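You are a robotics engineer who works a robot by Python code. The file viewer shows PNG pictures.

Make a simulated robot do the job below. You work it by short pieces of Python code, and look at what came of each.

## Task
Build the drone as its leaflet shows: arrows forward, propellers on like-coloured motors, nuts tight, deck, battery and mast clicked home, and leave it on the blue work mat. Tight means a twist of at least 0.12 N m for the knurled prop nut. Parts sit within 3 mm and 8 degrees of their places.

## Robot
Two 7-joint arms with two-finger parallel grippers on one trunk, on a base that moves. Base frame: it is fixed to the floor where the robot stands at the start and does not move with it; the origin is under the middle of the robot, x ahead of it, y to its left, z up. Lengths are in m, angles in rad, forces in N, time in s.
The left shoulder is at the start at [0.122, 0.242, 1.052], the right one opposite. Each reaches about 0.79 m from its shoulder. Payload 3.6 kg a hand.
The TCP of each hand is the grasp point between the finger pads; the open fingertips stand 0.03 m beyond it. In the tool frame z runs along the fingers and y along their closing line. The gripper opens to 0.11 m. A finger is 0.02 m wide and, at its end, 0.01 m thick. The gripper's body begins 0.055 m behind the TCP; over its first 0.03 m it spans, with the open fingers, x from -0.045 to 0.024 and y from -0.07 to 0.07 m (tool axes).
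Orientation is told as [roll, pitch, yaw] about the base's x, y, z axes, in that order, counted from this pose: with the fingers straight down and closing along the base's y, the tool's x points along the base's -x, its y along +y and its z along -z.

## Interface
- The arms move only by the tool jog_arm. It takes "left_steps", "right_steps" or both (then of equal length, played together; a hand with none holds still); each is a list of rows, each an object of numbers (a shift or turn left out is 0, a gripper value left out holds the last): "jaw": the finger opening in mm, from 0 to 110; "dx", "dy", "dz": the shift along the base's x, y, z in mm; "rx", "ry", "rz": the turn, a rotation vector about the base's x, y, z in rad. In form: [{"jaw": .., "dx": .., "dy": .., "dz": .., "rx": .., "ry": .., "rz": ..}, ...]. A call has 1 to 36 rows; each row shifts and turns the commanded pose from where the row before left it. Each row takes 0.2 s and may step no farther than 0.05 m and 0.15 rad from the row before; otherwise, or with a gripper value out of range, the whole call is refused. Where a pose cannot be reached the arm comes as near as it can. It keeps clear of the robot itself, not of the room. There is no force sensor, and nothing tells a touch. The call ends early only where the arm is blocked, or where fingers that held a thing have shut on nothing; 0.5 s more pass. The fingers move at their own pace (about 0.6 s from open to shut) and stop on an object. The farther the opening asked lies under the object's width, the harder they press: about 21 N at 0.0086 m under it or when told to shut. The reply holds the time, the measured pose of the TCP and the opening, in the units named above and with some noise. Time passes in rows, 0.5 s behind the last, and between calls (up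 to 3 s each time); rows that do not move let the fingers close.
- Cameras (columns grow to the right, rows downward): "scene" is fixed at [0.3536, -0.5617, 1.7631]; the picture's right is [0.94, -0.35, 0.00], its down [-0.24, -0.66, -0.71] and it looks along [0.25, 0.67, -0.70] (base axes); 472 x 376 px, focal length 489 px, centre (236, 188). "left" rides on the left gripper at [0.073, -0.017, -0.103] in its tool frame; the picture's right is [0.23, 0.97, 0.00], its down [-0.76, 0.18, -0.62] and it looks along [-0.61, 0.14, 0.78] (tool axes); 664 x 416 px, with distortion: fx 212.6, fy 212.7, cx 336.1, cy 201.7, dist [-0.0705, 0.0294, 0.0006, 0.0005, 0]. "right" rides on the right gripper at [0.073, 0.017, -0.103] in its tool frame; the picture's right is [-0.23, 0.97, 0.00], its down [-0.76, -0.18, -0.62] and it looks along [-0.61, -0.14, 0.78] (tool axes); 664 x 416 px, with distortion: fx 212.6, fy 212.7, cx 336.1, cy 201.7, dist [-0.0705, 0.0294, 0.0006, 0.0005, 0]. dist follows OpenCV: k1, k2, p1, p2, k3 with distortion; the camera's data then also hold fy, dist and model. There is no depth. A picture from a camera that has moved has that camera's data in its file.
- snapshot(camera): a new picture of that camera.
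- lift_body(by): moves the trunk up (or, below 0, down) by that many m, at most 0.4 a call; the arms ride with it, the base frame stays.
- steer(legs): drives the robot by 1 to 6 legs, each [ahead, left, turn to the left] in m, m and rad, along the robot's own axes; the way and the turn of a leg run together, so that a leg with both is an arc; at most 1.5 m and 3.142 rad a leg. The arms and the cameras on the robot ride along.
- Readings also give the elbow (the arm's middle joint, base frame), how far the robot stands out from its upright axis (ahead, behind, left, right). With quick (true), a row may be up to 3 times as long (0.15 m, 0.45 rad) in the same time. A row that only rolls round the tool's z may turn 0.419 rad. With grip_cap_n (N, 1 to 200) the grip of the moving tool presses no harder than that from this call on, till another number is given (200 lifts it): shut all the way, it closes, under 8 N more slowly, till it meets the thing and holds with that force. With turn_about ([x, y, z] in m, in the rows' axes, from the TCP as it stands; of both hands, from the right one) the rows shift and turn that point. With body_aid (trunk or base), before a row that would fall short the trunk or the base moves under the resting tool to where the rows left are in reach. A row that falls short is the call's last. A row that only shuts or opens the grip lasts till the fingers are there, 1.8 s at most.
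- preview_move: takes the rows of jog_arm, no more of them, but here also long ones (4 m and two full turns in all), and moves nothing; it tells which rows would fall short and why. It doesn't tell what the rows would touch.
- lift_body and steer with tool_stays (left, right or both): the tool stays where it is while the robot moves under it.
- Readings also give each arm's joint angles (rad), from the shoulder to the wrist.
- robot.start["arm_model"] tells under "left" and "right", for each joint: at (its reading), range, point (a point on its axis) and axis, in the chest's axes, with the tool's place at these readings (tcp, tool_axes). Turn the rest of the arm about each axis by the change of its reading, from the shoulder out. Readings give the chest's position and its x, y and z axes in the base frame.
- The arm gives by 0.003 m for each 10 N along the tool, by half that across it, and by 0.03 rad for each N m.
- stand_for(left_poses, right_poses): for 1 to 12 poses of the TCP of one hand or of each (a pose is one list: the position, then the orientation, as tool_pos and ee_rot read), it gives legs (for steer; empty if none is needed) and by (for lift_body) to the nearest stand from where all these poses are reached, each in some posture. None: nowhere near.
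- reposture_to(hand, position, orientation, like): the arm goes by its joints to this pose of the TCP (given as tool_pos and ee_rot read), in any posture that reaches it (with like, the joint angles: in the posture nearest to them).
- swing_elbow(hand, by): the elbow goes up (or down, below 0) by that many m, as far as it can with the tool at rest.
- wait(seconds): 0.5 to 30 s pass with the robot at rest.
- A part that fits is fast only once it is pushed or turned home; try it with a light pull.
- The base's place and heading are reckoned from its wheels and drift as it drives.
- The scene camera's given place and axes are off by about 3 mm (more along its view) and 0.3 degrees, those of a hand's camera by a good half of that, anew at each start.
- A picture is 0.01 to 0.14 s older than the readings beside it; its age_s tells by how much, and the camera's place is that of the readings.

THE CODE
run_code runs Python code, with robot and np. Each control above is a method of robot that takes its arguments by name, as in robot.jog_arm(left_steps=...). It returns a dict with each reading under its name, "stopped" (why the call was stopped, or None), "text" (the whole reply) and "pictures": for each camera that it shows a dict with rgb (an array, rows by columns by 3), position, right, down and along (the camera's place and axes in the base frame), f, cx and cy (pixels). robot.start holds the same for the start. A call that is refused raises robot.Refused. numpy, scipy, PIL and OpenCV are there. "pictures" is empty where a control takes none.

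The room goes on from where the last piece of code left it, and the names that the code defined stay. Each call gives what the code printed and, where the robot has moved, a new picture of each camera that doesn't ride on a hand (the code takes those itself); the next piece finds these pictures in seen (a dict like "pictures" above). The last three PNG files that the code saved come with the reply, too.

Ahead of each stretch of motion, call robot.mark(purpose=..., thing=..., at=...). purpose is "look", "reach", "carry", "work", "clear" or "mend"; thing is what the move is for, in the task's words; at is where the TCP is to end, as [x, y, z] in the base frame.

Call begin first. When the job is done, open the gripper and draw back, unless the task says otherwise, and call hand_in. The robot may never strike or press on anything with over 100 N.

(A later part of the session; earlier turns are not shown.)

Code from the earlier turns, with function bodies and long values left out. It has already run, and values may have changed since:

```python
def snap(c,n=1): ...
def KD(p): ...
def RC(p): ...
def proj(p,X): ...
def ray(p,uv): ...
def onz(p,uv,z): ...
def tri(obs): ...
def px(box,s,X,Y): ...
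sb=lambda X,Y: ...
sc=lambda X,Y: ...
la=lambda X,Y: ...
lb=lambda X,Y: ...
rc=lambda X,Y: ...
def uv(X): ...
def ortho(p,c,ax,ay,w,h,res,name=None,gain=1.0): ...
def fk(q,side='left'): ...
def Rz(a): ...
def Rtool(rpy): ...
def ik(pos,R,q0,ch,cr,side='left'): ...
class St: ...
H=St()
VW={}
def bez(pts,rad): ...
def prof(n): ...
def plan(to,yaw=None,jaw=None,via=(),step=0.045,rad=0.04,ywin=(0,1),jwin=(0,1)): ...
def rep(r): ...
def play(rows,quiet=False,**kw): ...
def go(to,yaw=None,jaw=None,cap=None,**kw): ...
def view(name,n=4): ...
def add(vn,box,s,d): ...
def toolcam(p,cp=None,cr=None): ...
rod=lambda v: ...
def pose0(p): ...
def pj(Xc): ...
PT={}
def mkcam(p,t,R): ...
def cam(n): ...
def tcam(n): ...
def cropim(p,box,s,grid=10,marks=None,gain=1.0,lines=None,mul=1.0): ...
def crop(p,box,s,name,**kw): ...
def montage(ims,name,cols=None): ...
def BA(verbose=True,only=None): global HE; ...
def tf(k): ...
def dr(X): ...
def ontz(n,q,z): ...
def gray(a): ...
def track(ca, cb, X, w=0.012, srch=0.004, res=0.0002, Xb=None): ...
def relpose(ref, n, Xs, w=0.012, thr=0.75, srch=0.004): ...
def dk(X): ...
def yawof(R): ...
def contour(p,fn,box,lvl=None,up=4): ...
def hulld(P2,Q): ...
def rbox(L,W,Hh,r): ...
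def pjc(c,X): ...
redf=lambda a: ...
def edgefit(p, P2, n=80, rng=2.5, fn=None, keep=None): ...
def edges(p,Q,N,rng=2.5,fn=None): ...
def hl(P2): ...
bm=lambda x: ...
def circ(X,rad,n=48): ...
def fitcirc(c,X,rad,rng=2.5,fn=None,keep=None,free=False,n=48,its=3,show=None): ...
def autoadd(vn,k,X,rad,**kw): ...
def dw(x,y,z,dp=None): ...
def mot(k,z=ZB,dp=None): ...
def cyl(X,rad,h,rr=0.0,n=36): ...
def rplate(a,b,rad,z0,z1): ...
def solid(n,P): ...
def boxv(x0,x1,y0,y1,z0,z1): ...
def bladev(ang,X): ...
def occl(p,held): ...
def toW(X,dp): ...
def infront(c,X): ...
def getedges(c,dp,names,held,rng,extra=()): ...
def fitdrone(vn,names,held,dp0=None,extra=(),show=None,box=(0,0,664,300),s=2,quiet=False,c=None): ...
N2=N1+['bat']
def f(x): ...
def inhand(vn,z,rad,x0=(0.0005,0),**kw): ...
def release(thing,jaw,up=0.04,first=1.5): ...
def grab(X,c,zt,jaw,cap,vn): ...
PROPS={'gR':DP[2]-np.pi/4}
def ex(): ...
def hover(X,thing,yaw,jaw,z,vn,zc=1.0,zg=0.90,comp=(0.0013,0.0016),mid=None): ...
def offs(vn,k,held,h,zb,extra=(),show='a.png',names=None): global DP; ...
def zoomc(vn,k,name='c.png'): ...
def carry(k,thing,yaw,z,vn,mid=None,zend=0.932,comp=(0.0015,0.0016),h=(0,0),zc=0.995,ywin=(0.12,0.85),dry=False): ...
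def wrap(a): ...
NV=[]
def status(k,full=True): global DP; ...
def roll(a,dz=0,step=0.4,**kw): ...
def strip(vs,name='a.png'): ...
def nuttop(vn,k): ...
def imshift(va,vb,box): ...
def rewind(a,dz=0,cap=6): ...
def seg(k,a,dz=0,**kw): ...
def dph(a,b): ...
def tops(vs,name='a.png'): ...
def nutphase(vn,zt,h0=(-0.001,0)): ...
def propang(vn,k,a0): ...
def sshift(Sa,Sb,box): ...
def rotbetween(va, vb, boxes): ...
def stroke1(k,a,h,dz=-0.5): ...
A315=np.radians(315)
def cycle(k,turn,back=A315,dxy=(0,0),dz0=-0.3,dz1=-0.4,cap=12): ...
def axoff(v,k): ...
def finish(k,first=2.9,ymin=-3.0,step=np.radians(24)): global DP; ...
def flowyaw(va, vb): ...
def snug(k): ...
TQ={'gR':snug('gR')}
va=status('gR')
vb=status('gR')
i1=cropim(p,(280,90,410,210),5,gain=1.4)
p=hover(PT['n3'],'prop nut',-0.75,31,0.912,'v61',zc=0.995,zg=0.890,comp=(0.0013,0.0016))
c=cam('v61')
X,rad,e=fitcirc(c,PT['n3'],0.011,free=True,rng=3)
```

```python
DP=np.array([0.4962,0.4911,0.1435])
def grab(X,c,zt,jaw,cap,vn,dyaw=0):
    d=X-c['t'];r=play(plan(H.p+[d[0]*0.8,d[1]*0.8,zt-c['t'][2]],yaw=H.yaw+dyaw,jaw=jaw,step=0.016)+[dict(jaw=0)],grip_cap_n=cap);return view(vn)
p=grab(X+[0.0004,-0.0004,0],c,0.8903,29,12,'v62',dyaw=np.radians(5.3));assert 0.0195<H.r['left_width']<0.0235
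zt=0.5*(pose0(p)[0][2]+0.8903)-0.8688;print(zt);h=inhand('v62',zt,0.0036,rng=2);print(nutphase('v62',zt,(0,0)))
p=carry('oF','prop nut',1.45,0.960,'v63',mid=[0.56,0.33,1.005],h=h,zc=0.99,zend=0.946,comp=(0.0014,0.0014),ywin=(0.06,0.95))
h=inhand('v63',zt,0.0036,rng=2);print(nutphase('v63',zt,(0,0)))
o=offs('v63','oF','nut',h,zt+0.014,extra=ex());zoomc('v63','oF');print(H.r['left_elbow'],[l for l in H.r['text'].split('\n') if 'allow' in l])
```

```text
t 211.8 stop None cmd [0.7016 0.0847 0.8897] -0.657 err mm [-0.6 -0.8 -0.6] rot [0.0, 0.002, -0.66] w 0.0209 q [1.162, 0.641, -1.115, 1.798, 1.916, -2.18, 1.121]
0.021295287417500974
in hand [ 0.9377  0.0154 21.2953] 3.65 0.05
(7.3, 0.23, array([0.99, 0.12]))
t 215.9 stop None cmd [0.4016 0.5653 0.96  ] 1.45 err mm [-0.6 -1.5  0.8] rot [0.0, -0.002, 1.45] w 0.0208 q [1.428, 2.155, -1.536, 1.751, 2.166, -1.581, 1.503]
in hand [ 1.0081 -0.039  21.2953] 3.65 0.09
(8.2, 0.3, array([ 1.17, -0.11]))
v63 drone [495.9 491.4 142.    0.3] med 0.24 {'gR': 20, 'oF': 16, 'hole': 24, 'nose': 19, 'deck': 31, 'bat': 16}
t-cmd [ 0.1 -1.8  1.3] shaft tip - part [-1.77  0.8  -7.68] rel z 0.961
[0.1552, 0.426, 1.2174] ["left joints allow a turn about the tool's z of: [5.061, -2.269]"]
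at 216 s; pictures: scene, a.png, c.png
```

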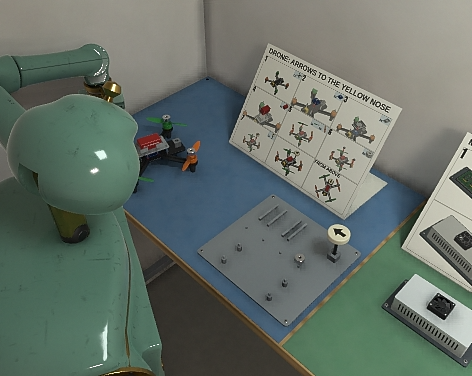

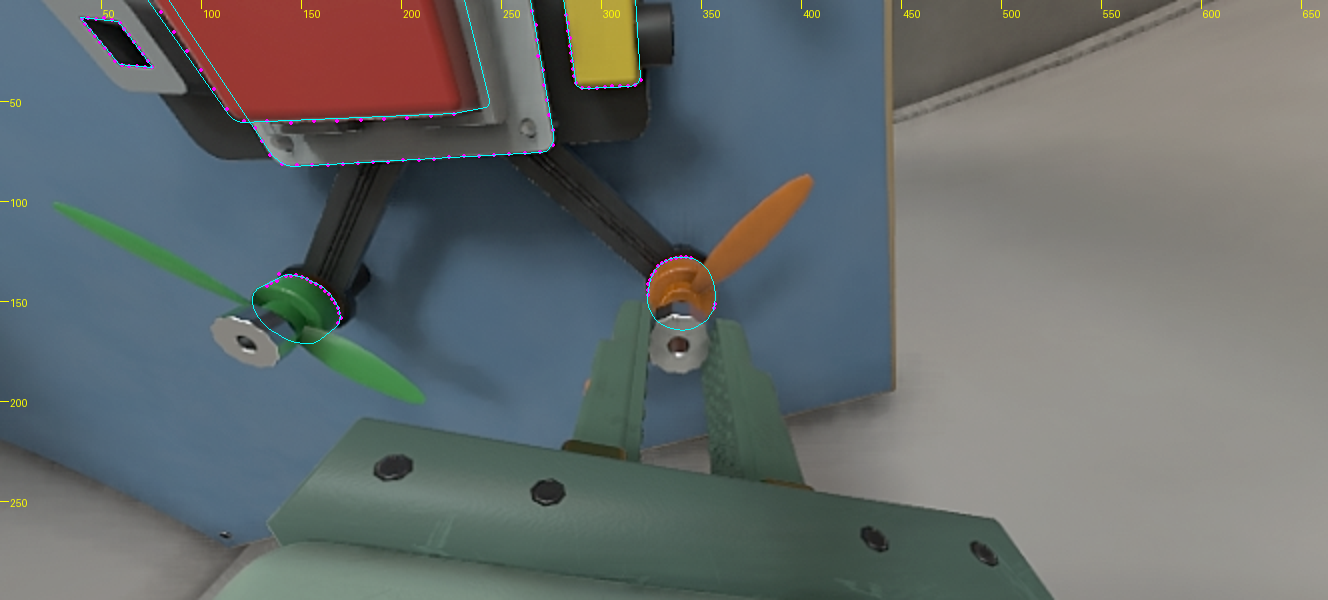

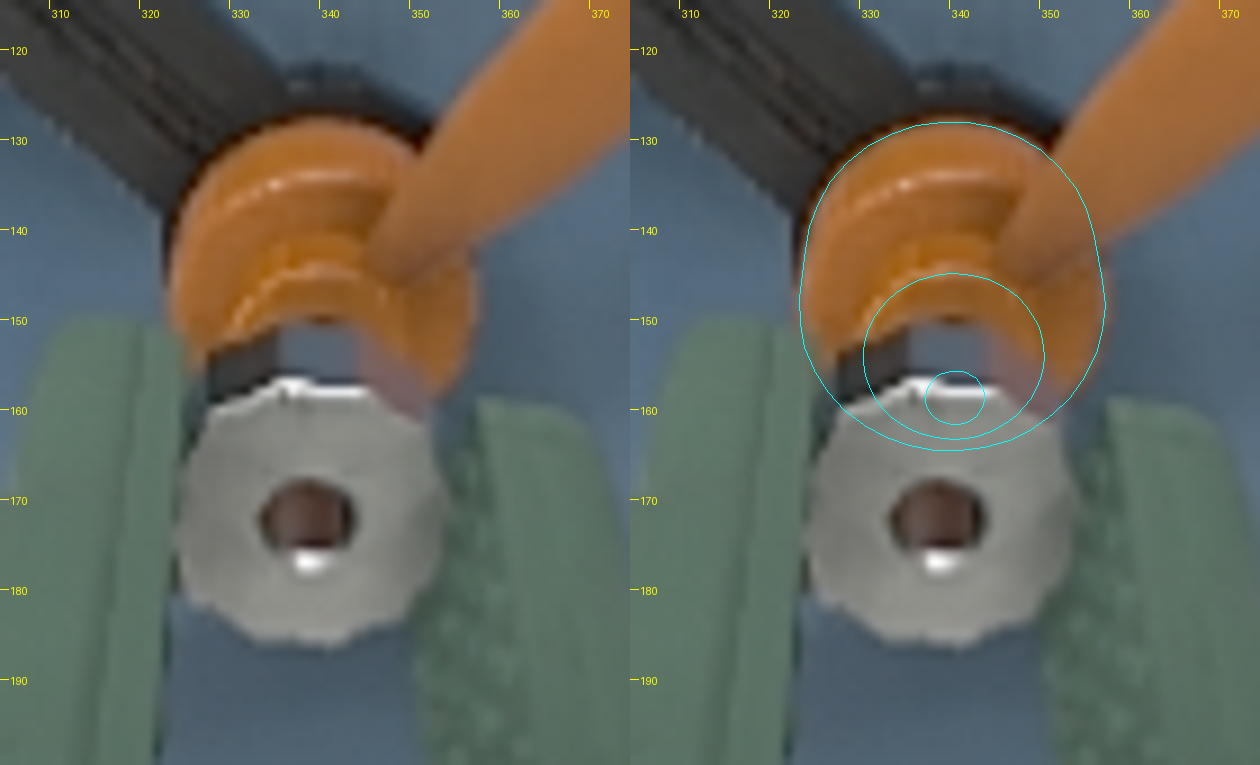

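```python
h=np.array([0.0010,0.0])
r=play([dict(dx=-1.8,dy=0.7,dz=-2.5),dict(dz=-3.5),dict(dz=-3.3),dict(dz=-3.0)])
p=view('v64');o=offs('v64','oF','nut',h,zt+0.014,extra=ex(),show=None);zoomc('v64','oF');print(nutphase('v64',zt),nuttop('v64','oF'))
c=cam('v63');print('wall foot',[uv(onz(c,q,0.0)) for q in [(450,53),(520,30),(590,0)]])
```

```text
t 217.0 stop None cmd [0.3998 0.566  0.9477] 1.45 err mm [ 0.6 -1.6  2.5] rot [-0.001, 0.0, 1.45] w 0.0208 q [1.436, 2.152, -1.576, 1.745, 2.142, -1.541, 1.48]
v64 drone [495.7 491.3 146.4   0.9] med 0.23 {'gR': 20, 'oF': 11, 'hole': 17, 'nose': 18, 'deck': 26, 'bat': 14}
t-cmd [-0.4 -2.   3.2] shaft tip - part [ 0.03 -0.09  3.31] rel z 0.95
(8.0, 0.27, array([ 1.11, -0.06])) 0.9286
wall foot [array([0.1391, 0.4716, 0.    ]), array([-0.1246,  0.4805,  0.    ]), array([-0.3285,  0.4785,  0.    ])]
at 217 s; pictures: scene, c.png
```

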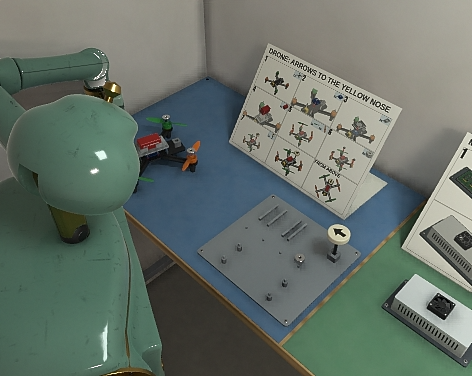

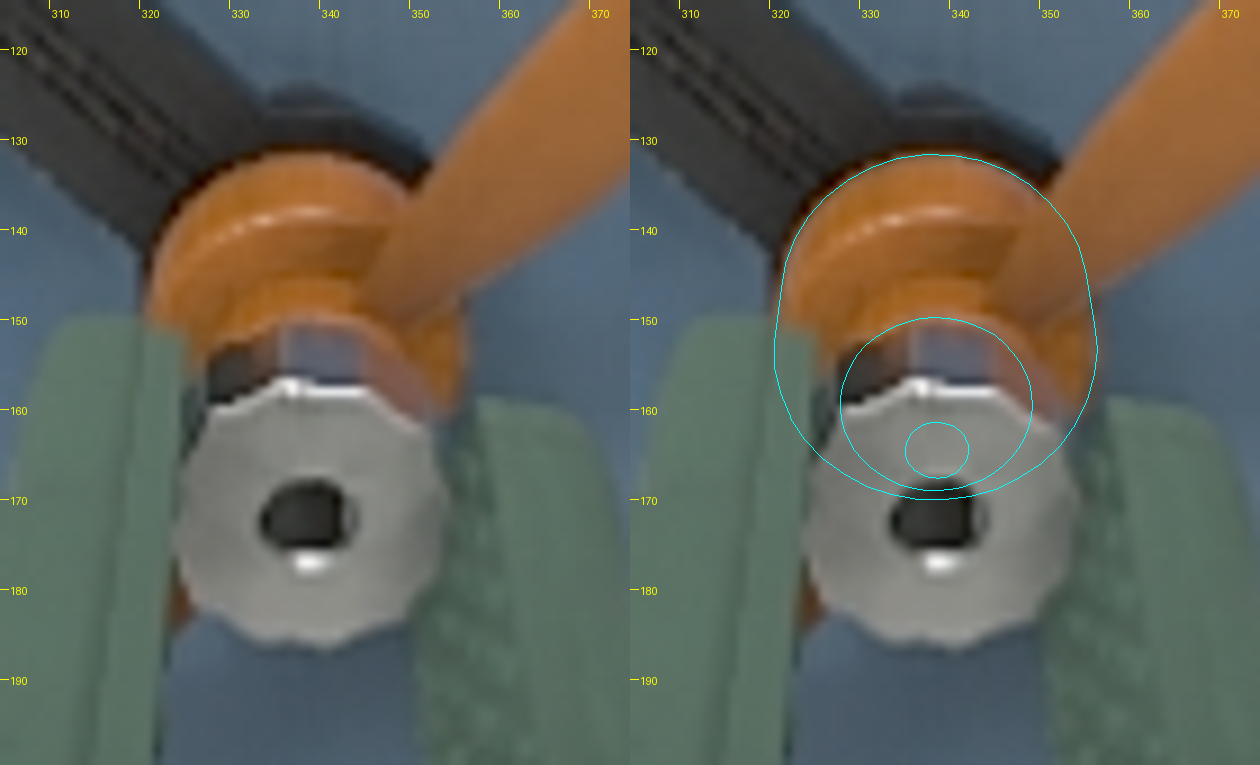

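```python
v=stroke1('oF',-4.2,[0.0009,0]);TOT=4.2;print(H.r['left_elbow']);montage([cropim(VW[v],(0,0,664,260),2,gain=1.3,grid=50)],'a.png')
```

```text
turned about the nut
w41 yaw -2.75 lag mrad -1.5 t-cmd [-0.4 -2.9  1.9] z 0.9491 relz 0.9492 axis off [0.7 0.2] drone [495.8 491.1 152.2  -0.1] 145 w 0.0208 nut (6.1, 0.18, array([ 1.12, -0.05]))
   top 0.9273 [(0.3, 1338)] [2.241, 2.217, -1.819, 1.754, 2.101, -2.241, -2.405] ['f: [0.873, -6.283]']
[0.1577, 0.4132, 1.0849]
at 220 s; pictures: scene, a.png
```

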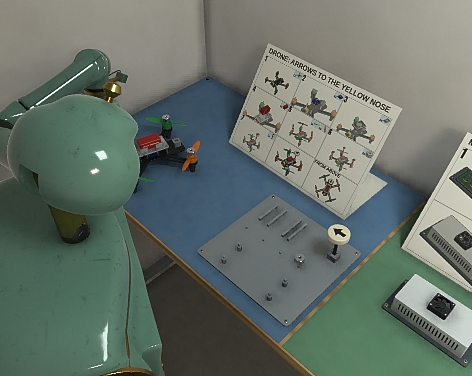

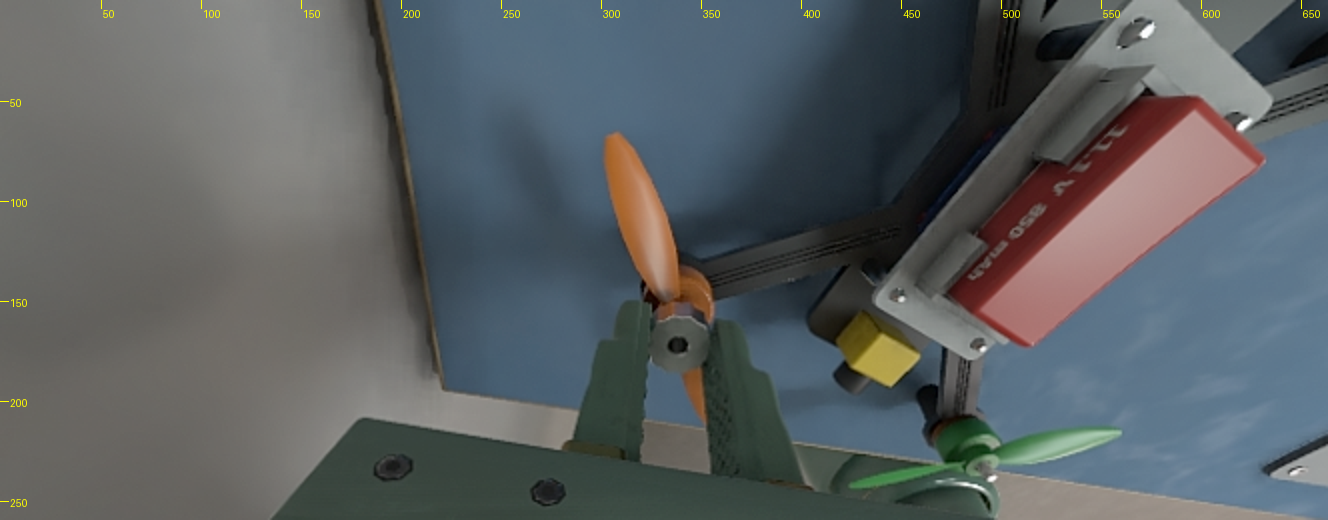

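```python
def cycle(k,turn,back=A315,dxy=(0,0),dz0=-0.3,dz1=-0.4,cap=12,pre=0):
    global TOT
    n=int(np.ceil(back/0.41));m=int(np.ceil((turn-0.14)/0.41))
    rows=([dict(rz=-pre)] if pre else [])+[dict(jaw=30),dict(dx=float(dxy[0]),dy=float(dxy[1]),dz=dz0,rz=0.14)]+[dict(rz=(back-0.14)/n)]*n+[dict(jaw=0),dict(dz=dz1,rz=-0.14)]+[dict(rz=-(turn-0.14)/m)]*m
    play(rows,quiet=True,grip_cap_n=cap);v=status(k);TOT+=turn+pre
    d=(nutphase(v,zt)[0]-nutphase(NV[-2],zt)[0]-np.degrees(back)+15)%30-15
    print('   total',round(TOT,2),'top',nuttop(v,k),'slip',round(d,1),propang(v,k,PROPS[k]),H.r['left_elbow'],H.r['left_joint angles']);return v,d
DP=VW[v]['dp'][:3].copy()
for i in range(3):
    a=axoff(NV[-1],'oF')
    v,d=cycle('oF',A315,dxy=a if np.linalg.norm(a)>0.5 else (0,0),dz0=-0.3,pre=0.35 if i==0 else 0)
    if abs(d)>4 or abs(VW[v]['dp'][2]-DP[2])>0.015: break
tops(NV[-3:])
```

```text
w42 yaw -3.1 lag mrad 2.5 t-cmd [-0.5 -1.9  0.4] z 0.9469 relz 0.9468 axis off [-0.2  0.1] drone [495.1 491.7 148.2   0.1] 89 w 0.0209 nut (-7.0, 0.38, array([-1.09,  0.25]))
   total 10.05 top 0.9271 slip 1.9 [(0.1, 1437)] [0.1603, 0.4135, 1.0762] [2.314, 2.227, -1.845, 1.751, 2.1, -2.306, -2.723]
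w43 yaw -3.1 lag mrad 1.2 t-cmd [-0.6 -2.7  1.3] z 0.9471 relz 0.9485 axis off [-1.3 -0.4] drone [494.4 490.9 151.7  -1.4] 96 w 0.0208 nut (7.8, 0.27, array([-1.18,  0.21]))
   total 15.55 top 0.927 slip -0.2 [(0.6, 1477)] [0.1627, 0.4102, 1.0744] [2.311, 2.229, -1.845, 1.754, 2.096, -2.299, -2.726]
w44 yaw -3.1 lag mrad 3.4 t-cmd [-1.2 -3.   0.5] z 0.9456 relz 0.9456 axis off [0.7 0.3] drone [493.9 490.6 149.    0. ] 88 w 0.0208 nut (-7.6, 0.32, array([0.01, 0.19]))
   total 21.04 top 0.9255 slip -0.4 [(0.2, 1426)] [0.1599, 0.4078, 1.0716] [2.313, 2.234, -1.845, 1.754, 2.098, -2.304, -2.723]
at 244 s; pictures: scene, a.png
```

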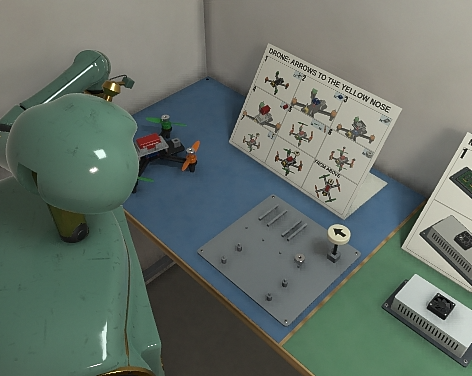

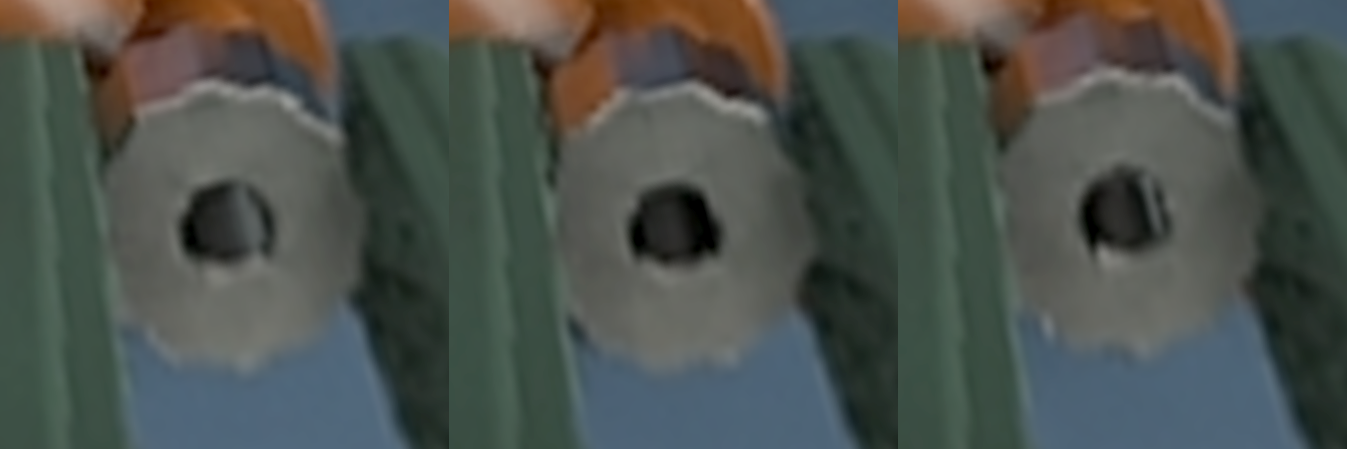

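```python
def lagof(v): return wrap(yawof(pose0(VW[v])[1])-VW[v]['cmd'][1])*1000
def tighten(k,nmax=10,step=5.):
    global TOT
    base=[]
    for i in range(nmax):
        play([dict(rz=-np.radians(step),jaw=0)],quiet=True,grip_cap_n=200);TOT+=np.radians(step);v=status(k);d=dph(NV[-2],NV[-1]);l=lagof(v);print('   total',round(TOT,2),'slip',round(d,1))
        if l>6.3 or (base and l>np.median(base)+4) or abs(d)>2.8 or abs(VW[v]['dp'][2]-VW[NV[-2]]['dp'][2])>0.025: break
        base.append(l)
    return v
DP=VW[v]['dp'][:3].copy()
v,d=cycle('oF',3.7,back=np.radians(270),dxy=axoff(NV[-1],'oF')*0.7,dz0=0,dz1=-0.3)
if abs(d)<4 and VW[v]['w']<0.0213: v=tighten('oF')
tops(NV[-3:])
```

```text
w45 yaw -2.088 lag mrad 0.8 t-cmd [-0.5 -2.6  1.8] z 0.9466 relz 0.946 axis off [ 0.1 -0.3] drone [494.5 490.5 148.5   0.6] 148 w 0.0209 nut (-7.2, 0.3, array([-0.17,  0.26]))
   total 24.74 top 0.9246 slip 0.4 [(5.0, 591), (-0.6, 1233)] [0.1482, 0.4149, 1.1071] [2.1, 2.203, -1.792, 1.752, 2.077, -2.077, -1.817]
w46 yaw -2.175 lag mrad 2.0 t-cmd [-0.6 -2.6  1.7] z 0.9465 relz 0.9456 axis off [ 0.  -0.2] drone [494.4 490.7 149.1   0.9] 162 w 0.0204 nut (-7.5, 0.31, array([-0.16,  0.3 ]))
   total 24.83 slip -0.3
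w47 yaw -2.262 lag mrad 5.6 t-cmd [-1.5 -2.9  1.9] z 0.9467 relz 0.9458 axis off [-0.1 -0.1] drone [493.2 490.4 148.8   0.9] 164 w 0.0204 nut (-7.3, 0.29, array([-0.14,  0.33]))
   total 24.92 slip 0.2
w48 yaw -2.349 lag mrad 5.1 t-cmd [-1.7 -2.1  1.5] z 0.9463 relz 0.9457 axis off [-0.2 -0.2] drone [493.2 491.3 150.5   0.7] 168 w 0.0204 nut (-8.7, 0.29, array([-0.17,  0.21]))
   total 25.01 slip -1.4
w49 yaw -2.437 lag mrad 6.3 t-cmd [-1.  -2.1  0.5] z 0.9453 relz 0.9456 axis off [-0.3 -0.1] drone [493.6 491.3 149.4  -0.3] 188 w 0.0204 nut (-8.1, 0.26, array([-0.08,  0.32]))
   total 25.09 slip 0.6
at 255 s; pictures: scene, a.png
```

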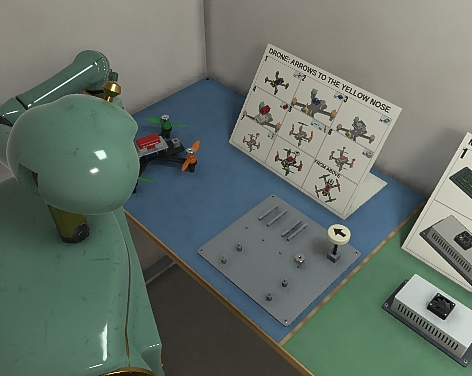

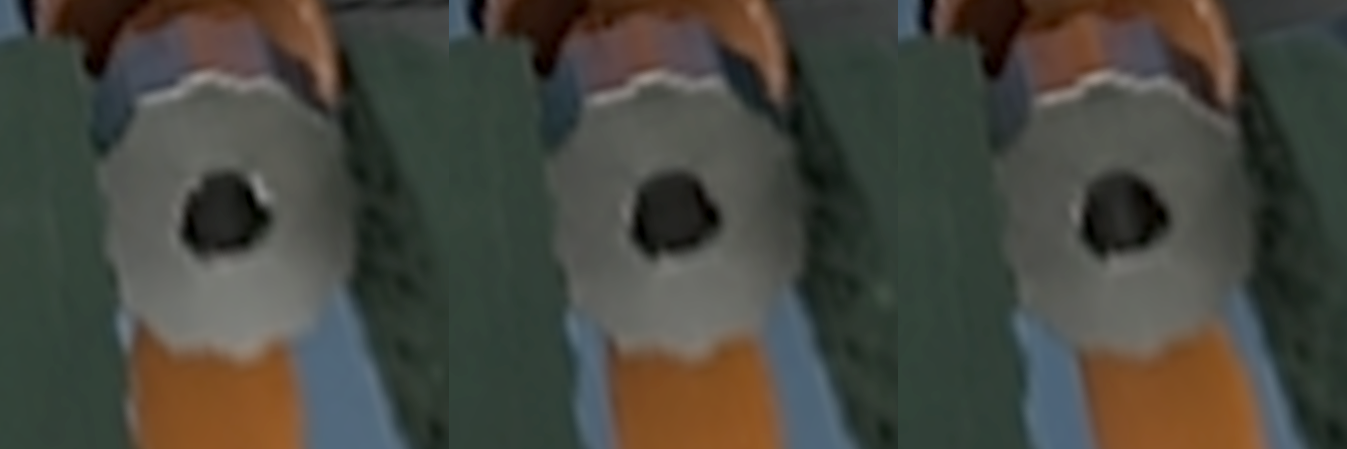

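```python
def tighten(k,target,nmax=10,step=5.):
    global TOT
    v0=NV[-1]
    for i in range(nmax):
        play([dict(rz=-np.radians(step),jaw=0)],quiet=True,grip_cap_n=200);TOT+=np.radians(step);v=status(k);d=dph(v0,v);l=lagof(v);print('   total',round(TOT,2),'slip',round(d,1))
        if l>target or abs(d)>3.2 or abs(VW[v]['dp'][2]-VW[v0]['dp'][2])>0.025: break
    return v
v=tighten('oF',8.8,nmax=4)
```

```text
w50 yaw -2.524 lag mrad 7.3 t-cmd [-1.1 -2.5  1.1] z 0.9459 relz 0.9458 axis off [-0.3 -0.2] drone [493.3 490.7 148.6   0.1] 178 w 0.0205 nut (-9.2, 0.3, array([-0.25,  0.21]))
   total 25.18 slip -1.1
w51 yaw -2.611 lag mrad 9.0 t-cmd [ 0.7 -1.6  2.2] z 0.947 relz 0.9456 axis off [-0.7 -0.4] drone [494.6 491.2 147.5   1.4] 154 w 0.0214 nut (-13.5, 0.17, array([-0.85,  0.21]))
   total 25.27 slip -5.4
at 256 s; pictures: scene
```

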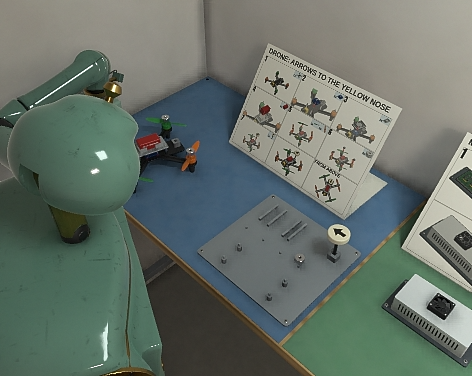

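```python
va=NV[-1];robot.mark(purpose='clear',thing='prop nut',at=list(H.p+[0,0,0.04]))
play([dict(jaw=31)],quiet=True);vb=status('oF');TQ['oF']=flowyaw(va,vb)
assert TQ['oF']>0.15
play([dict(dz=10),dict(dz=17),dict(dz=13)],quiet=True);p=view('v65');i1=cropim(p,(280,90,410,210),5,gain=1.4)
dp,E,c=fitdrone('v65',N2,None,extra=ex())
p=hover(PT['n4'],'prop nut',0.128,31,0.915,'v66',zc=0.995,zg=0.891,comp=(0.0006,0.0016),mid=[0.56,0.33,1.0])
c=cam('v66');X,rad,e=fitcirc(c,PT['n4'],0.011,free=True,rng=3);print(X,rad,e,(X-c['t'])*1000,H.r['left_elbow'])
print(nutphase('v66',c['t'][2]-X[2],(0,0)))
montage([i1,cropim(p,(280,90,410,210),5,lines=[hl(pjc(c,circ(X,rad)))],gain=1.2)],'a.png')
Mc,Mr,e=fitcirc(cam('v17'),[0.8098,0.0143,0.9452],0.023,free=True,rng=4,keep=lambda D,Q:Q[:,1]>160);print(Mc,Mr,e,(Mc-X)@c['R'])
```

```text
w52 yaw -2.611 lag mrad -0.3 t-cmd [-0.5 -2.5  0.3] z 0.9451 relz 0.9455 axis off [-0.9  0.4] drone [493.3 491.4 149.3  -0.5] 150 w 0.0311 nut (-14.6, 0.32, array([-0.58, -0.96]))
hand change mm/mrad [ 0.2 -1.2 -0.3  0.4  0.6 -9.9] 47 -> torque 0.33
v65 drone [493.6 490.5 145.1   0.4] med 0.19 {'oF': 24, 'gF': 19, 'oR': 19, 'hole': 24, 'nose': 30, 'deck': 65, 'bat': 26}
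t 262.9 stop None cmd [0.7321 0.0352 0.915 ] 0.128 err mm [ 0.5 -1.9  0.9] rot [0.0, -0.002, 0.129] w 0.0311 q [1.67, 0.52, -1.698, 1.63, 2.025, -1.7, 1.766]
[0.7318 0.0334 0.8691] 0.0109384705883116 0.13768664350809148 [ -0.9441   0.6304 -46.2438] [0.5792, 0.2756, 1.1511]
(4.0, 0.25, array([1.01, 0.79]))
[0.8091 0.015  0.9452] 0.023924600296098233 0.08558376042357528 [-0.0745 -0.0282 -0.0759]
at 263 s; pictures: scene, a.png
```

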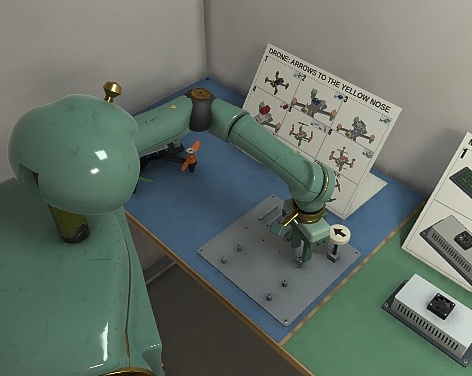

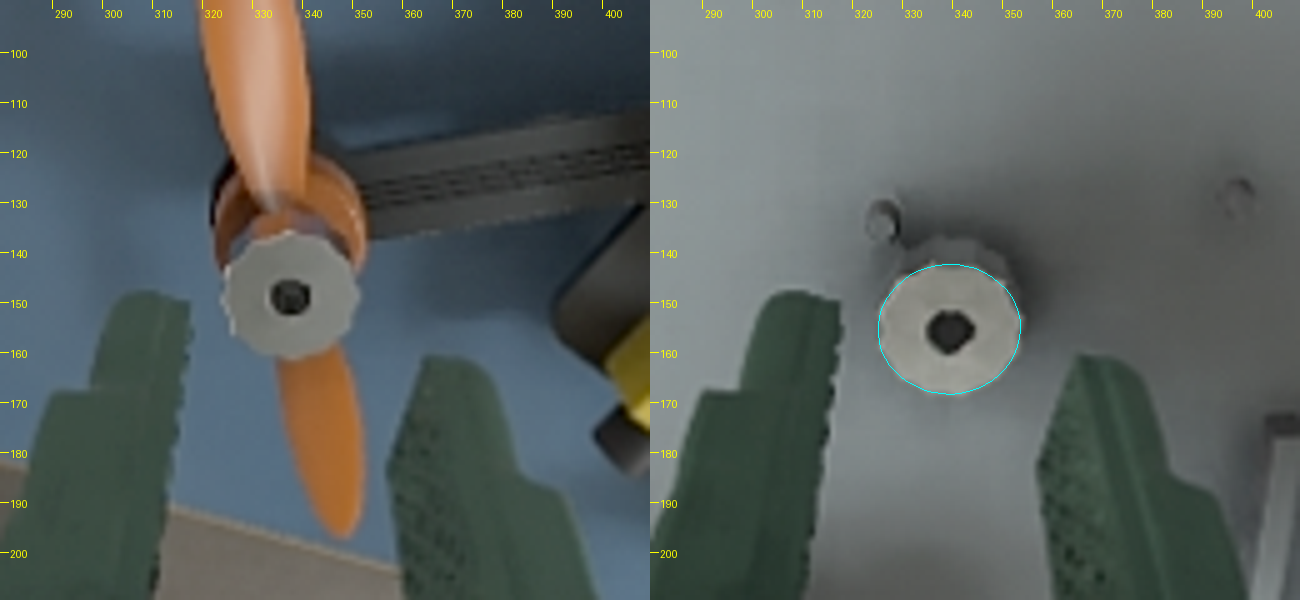

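```python
DP=np.array([0.4936,0.4909,0.1475])
p=grab(X,c,0.8912,29,12,'v67',dyaw=np.radians(-11.5));assert 0.0195<H.r['left_width']<0.0235
zt=0.5*(pose0(p)[0][2]+0.8912)-0.8691;print(zt);h=inhand('v67',zt,0.0036,rng=2);print(nutphase('v67',zt,(0,0)))
p=carry('gF','prop nut',1.1,0.961,'v68',mid=[0.58,0.26,0.99],h=h,zc=0.98,zend=0.946,comp=(0.0012,0.0016),ywin=(0.15,0.95))
h=inhand('v68',zt,0.0036,rng=2);print(nutphase('v68',zt,(0,0)))
o=offs('v68','gF','nut',h,zt+0.014,extra=ex());zoomc('v68','gF');print(H.r['left_elbow'],[l for l in H.r['text'].split('\n') if 'allow' in l])
```

```text
t 265.0 stop None cmd [0.7313 0.0357 0.8908] -0.073 err mm [-0.2 -2.  -0.1] rot [0.0, 0.003, -0.077] w 0.022 q [1.6, 0.518, -1.679, 1.614, 1.965, -1.688, 1.548]
0.022412671084684144
in hand [ 0.2652 -0.0418 22.4127] 3.71 0.06
(-7.0, 0.29, array([0.31, 0.05]))
t 269.1 stop None cmd [0.4234 0.3964 0.961 ] 1.1 err mm [-0.5 -1.9  1.1] rot [-0.002, 0.001, 1.098] w 0.022 q [1.993, 2.236, -1.78, 2.381, 2.166, -2.079, 1.958]
in hand [ 0.3655 -0.1041 22.4127] 3.69 0.06
(-7.6, 0.32, array([ 0.35, -0.  ]))
v68 drone [494.  490.5 143.4   1.2] med 0.18 {'gF': 17, 'oR': 12, 'nose': 16, 'deck': 5}
t-cmd [-1.  -2.5  1.1] shaft tip - part [-0.26  1.04 -6.54] rel z 0.961
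[0.1344, 0.4061, 1.1218] ["left joints allow a turn about the tool's z of: [5.411, -1.222]"]
at 269 s; pictures: scene, a.png, c.png
```

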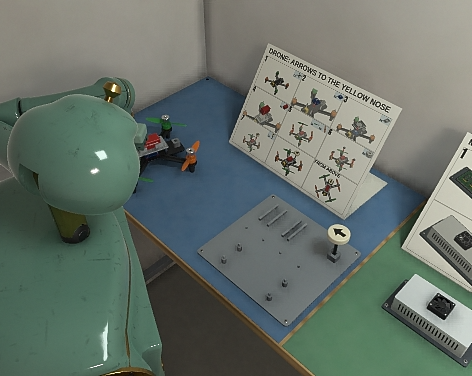

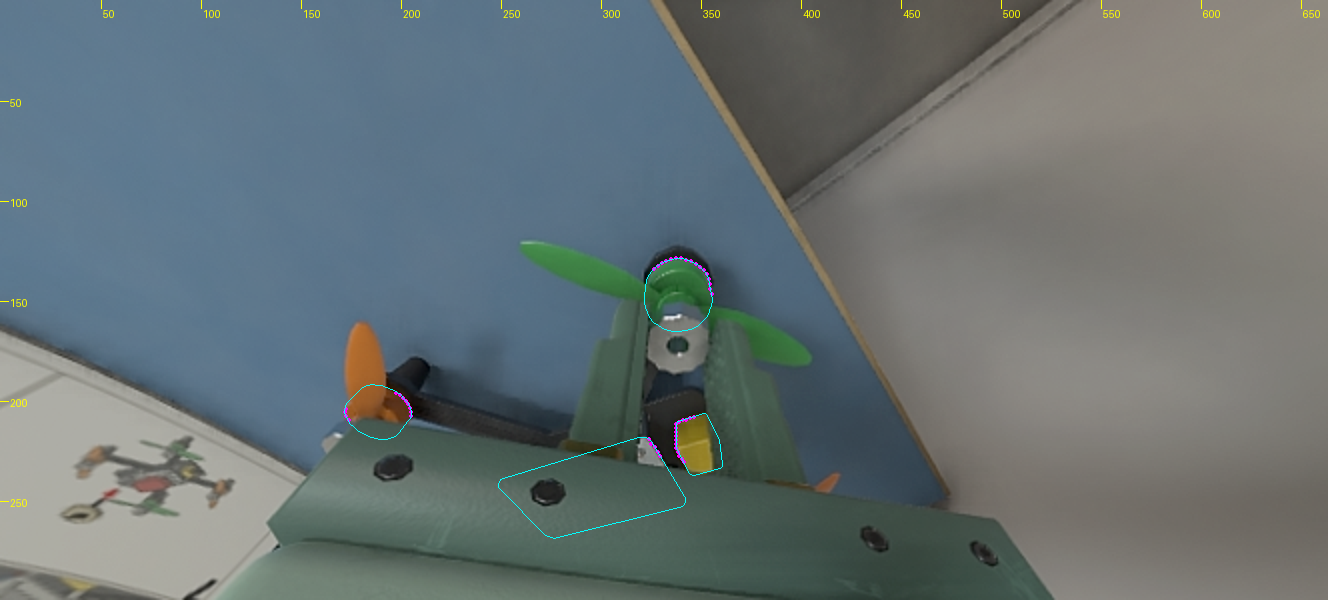

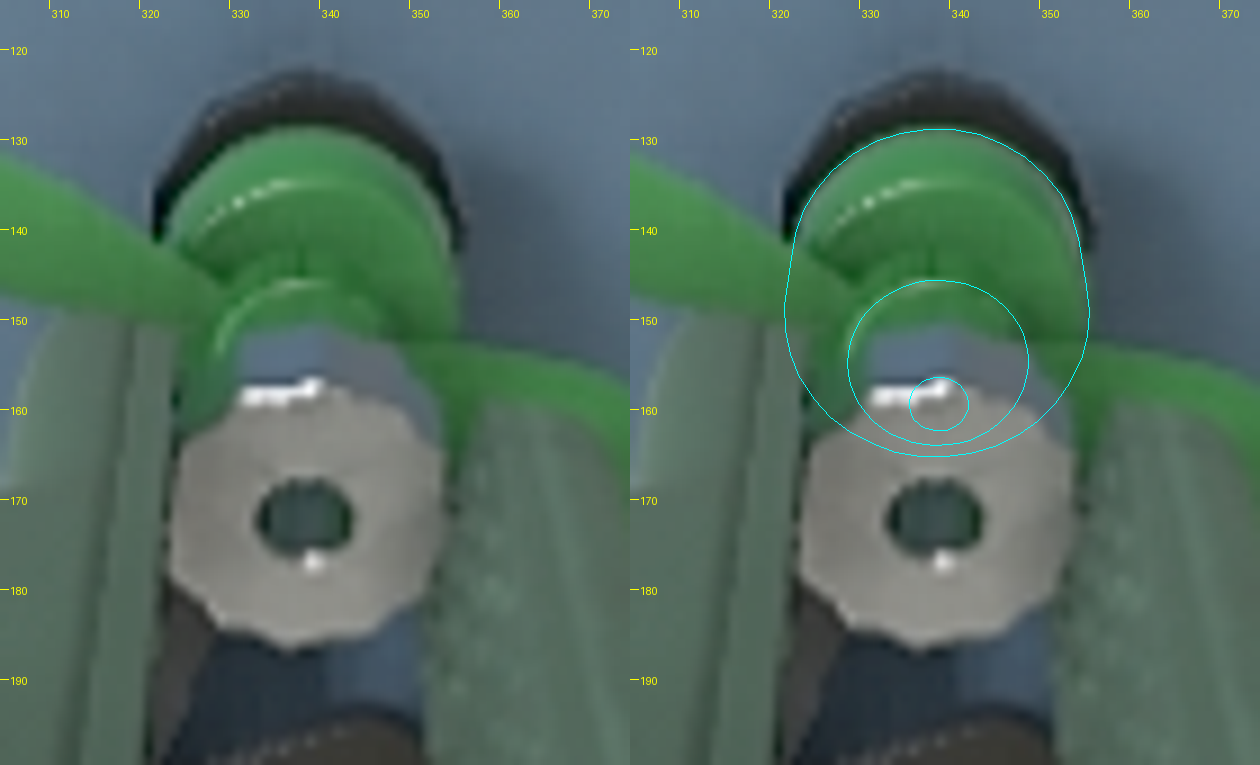

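```python
h=np.array([0.0003,0.0])
r=play([dict(dx=-0.2,dy=1.15,dz=-2.3),dict(dz=-3.2),dict(dz=-3.2),dict(dz=-2.9)])
p=view('v69');o=offs('v69','gF','nut',h,zt+0.014,extra=ex(),show=None);zoomc('v69','gF');print(nutphase('v69',zt),nuttop('v69','gF'))
print(robot.preview_move(left_steps=[dict(rz=-0.39)]*12)['text'])
```

```text
t 270.2 stop None cmd [0.4232 0.3975 0.9494] 1.1 err mm [-1.  -2.8  2.1] rot [0.0, 0.001, 1.097] w 0.022 q [2.005, 2.241, -1.827, 2.372, 2.114, -2.049, 1.93]
v69 drone [493.7 490.3 143.    0.7] med 0.17 {'gF': 17, 'oR': 8, 'nose': 12}
t-cmd [-1.4 -2.6  1.5] shaft tip - part [ 0.07 -0.41  4.18] rel z 0.9502
(-7.6, 0.31, array([0.28, 0.04])) 0.9285
every row is in reach
at 270 s; pictures: scene, c.png
```

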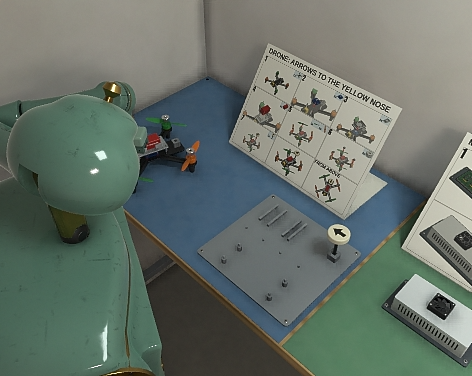

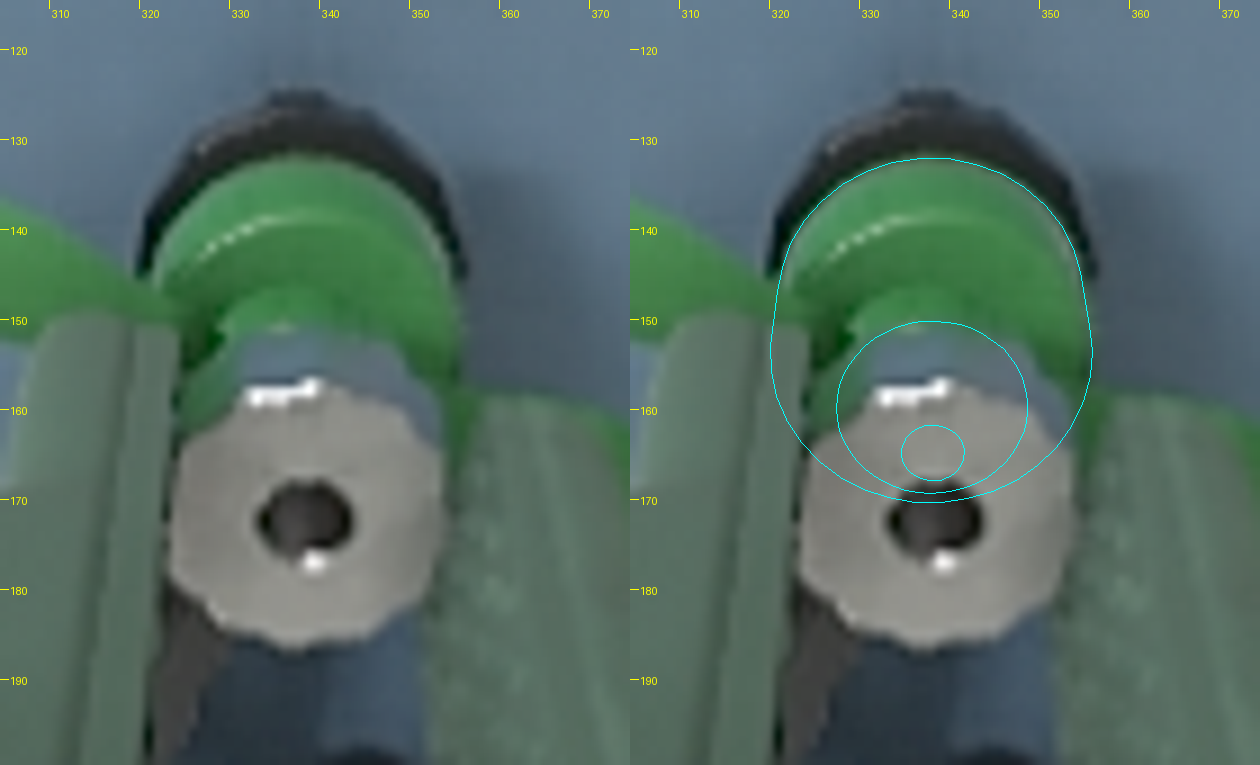

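```python
v=stroke1('gF',-4.68,[0.0003,0],dz=-0.7);TOT=4.68;print(H.r['left_elbow']);i1=cropim(VW[v],(0,0,664,260),2,gain=1.3,grid=50)
assert nuttop(v,'gF')<0.9287 and abs(VW[v]['dp'][2]-0.146)<0.015
DP=VW[v]['dp'][:3].copy();a=axoff(v,'gF');b=np.radians(300 if VW[v]['w']>0.0215 else 315)
v,d=cycle('gF',b,back=b,dxy=a*0.7,dz0=-1.3)
montage([i1,cropim(VW[v],(0,0,664,260),2,gain=1.3,grid=50)],'a.png',1)
```

```text
w53 yaw -3.58 lag mrad -2.0 t-cmd [-1.3 -2.4  1.1] z 0.9498 relz 0.9496 axis off [-0.1  0.2] drone [494.3 491.2 136.1   0.2] 123 w 0.0207 nut (8.5, 0.18, array([0.06, 0.22]))
   top 0.9269 [(-1.1, 1348)] [2.325, 2.313, -1.972, 2.374, 2.255, -2.423, -2.553] ['f: [0.698, -5.934]']
[0.1467, 0.3928, 1.0566]
w54 yaw -3.58 lag mrad -1.4 t-cmd [-0.7 -2.3  0.8] z 0.9478 relz 0.9474 axis off [-1.   0.7] drone [494.2 491.5 133.4   0.4] 119 w 0.0207 nut (-7.3, 0.27, array([-1.81,  0.4 ]))
   total 10.18 top 0.9263 slip -0.8 [(-1.3, 1365)] [0.1435, 0.3935, 1.0532] [2.335, 2.318, -1.981, 2.37, 2.257, -2.428, -2.552]
at 281 s; pictures: scene, a.png
```

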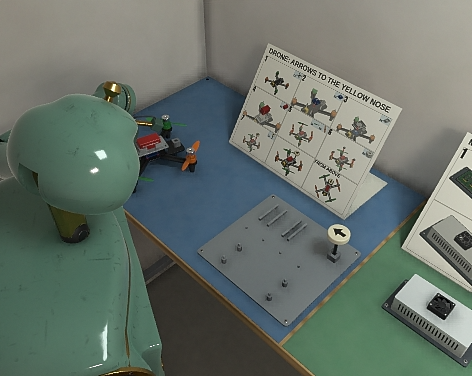

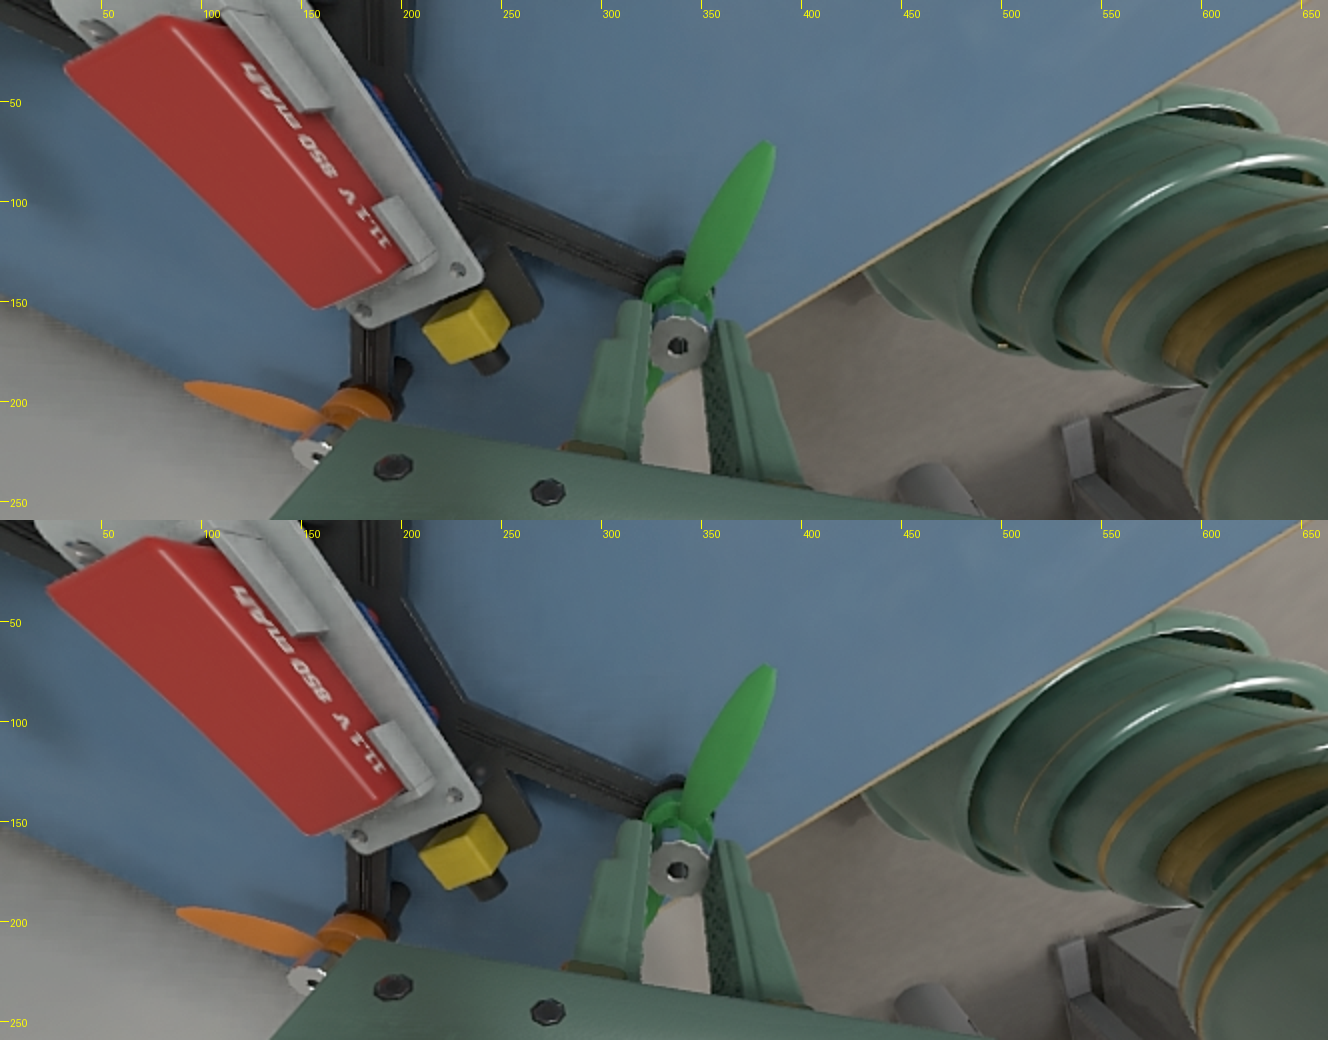

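```python
TOT-=0.26
for i in range(2):
    DP=VW[v]['dp'][:3].copy();a=axoff(NV[-1],'gF')
    v,d=cycle('gF',A315,dxy=a*0.6 if np.linalg.norm(a)>0.5 else (0,0),dz0=-0.3)
    if abs(d)>4 or VW[v]['w']>0.0213 or abs(VW[v]['dp'][2]-DP[2])>0.02: break
tops(NV[-3:])
```

```text
w55 yaw -3.58 lag mrad -2.3 t-cmd [-0.4 -2.5 -0.2] z 0.9461 relz 0.9466 axis off [-0.2  0.2] drone [495.1 490.8 126.8  -0.5] 119 w 0.0207 nut (7.9, 0.18, array([-0.54,  0.42]))
   total 15.42 top 0.9248 slip 0.2 [(-1.5, 1368)] [0.1453, 0.3936, 1.0554] [2.318, 2.314, -1.976, 2.368, 2.241, -2.403, -2.571]
w56 yaw -3.58 lag mrad -5.7 t-cmd [-0.7 -2.2  0.5] z 0.9461 relz 0.9462 axis off [-0.1  0.2] drone [494.9 491.2 127.9  -0.1] 118 w 0.0207 nut (-6.8, 0.24, array([-0.54,  0.42]))
   total 20.91 top 0.9246 slip 0.3 [(-2.3, 1346)] [0.1433, 0.3952, 1.0573] [2.313, 2.318, -1.974, 2.368, 2.231, -2.391, -2.588]
at 297 s; pictures: scene, a.png
```

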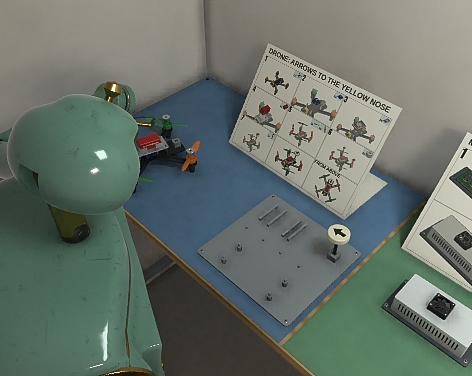

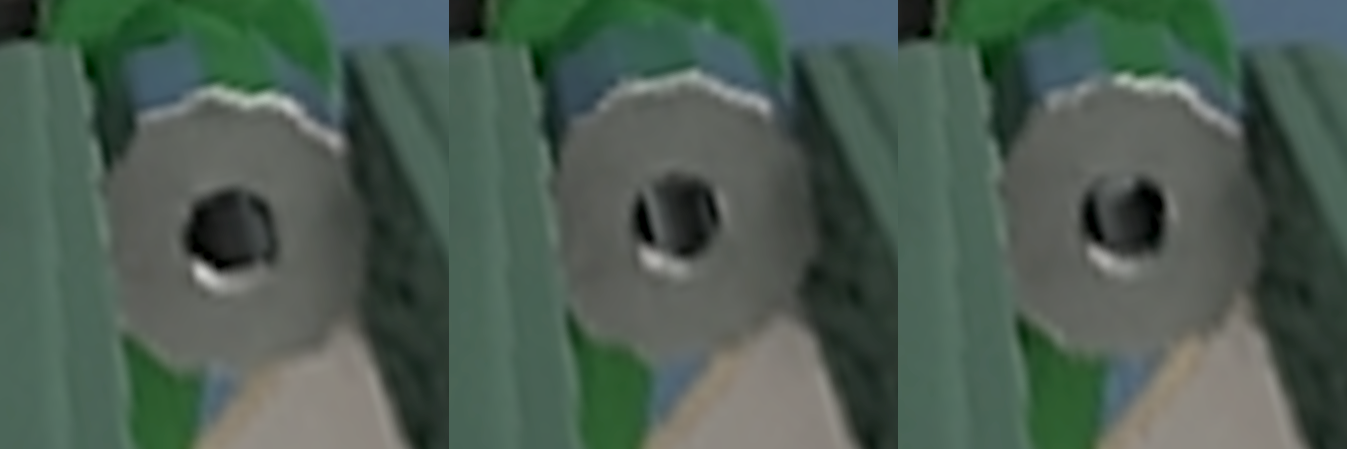

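```python
DP=VW[v]['dp'][:3].copy()
v,d=cycle('gF',3.9,dz0=0,dz1=-0.3)
if abs(d)<4 and VW[v]['w']<0.0213: v=tighten('gF',9.5,nmax=6,step=7)
tops(NV[-3:])
```

```text
w57 yaw -1.982 lag mrad 2.4 t-cmd [ 0.1 -3.2  0.6] z 0.9459 relz 0.9455 axis off [0.2 0.4] drone [495.7 490.7 131.4   0.5] 56 w 0.0207 nut (7.6, 0.17, array([-0.56,  0.41]))
   total 24.81 top 0.9249 slip -0.6 [(0.4, 820), (-1.3, 1064)] [0.1338, 0.4104, 1.1182] [1.997, 2.241, -1.85, 2.368, 2.075, -2.018, -1.164]
w58 yaw -2.104 lag mrad 6.8 t-cmd [-0.4 -3.6  0.6] z 0.9459 relz 0.9456 axis off [0.2 0.3] drone [495.  490.3 131.8   0.4] 47 w 0.0205 nut (7.6, 0.17, array([-0.47,  0.49]))
   total 24.94 slip 0.0
w59 yaw -2.227 lag mrad 8.1 t-cmd [-1.  -3.4  0.3] z 0.9456 relz 0.9454 axis off [0.3 0.3] drone [494.6 490.3 131.    0.2] 38 w 0.0205 nut (6.2, 0.15, array([-0.61,  0.42]))
   total 25.06 slip -1.4
w60 yaw -2.349 lag mrad 5.4 t-cmd [-0.4 -3.   0.7] z 0.946 relz 0.9456 axis off [0.1 0.3] drone [495.4 490.3 125.6   0.4] 40 w 0.0205 nut (5.2, 0.1, array([-1.25,  0.31]))
   total 25.18 slip -2.4
w61 yaw -2.471 lag mrad 3.3 t-cmd [-0.7 -3.   0.8] z 0.9461 relz 0.9456 axis off [0.4 0.5] drone [495.4 490.7 127.7   0.6] 48 w 0.0215 nut (-1.5, 0.33, array([-0.62,  0.14]))
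   total 25.3 slip -9.1
at 307 s; pictures: scene, a.png
```

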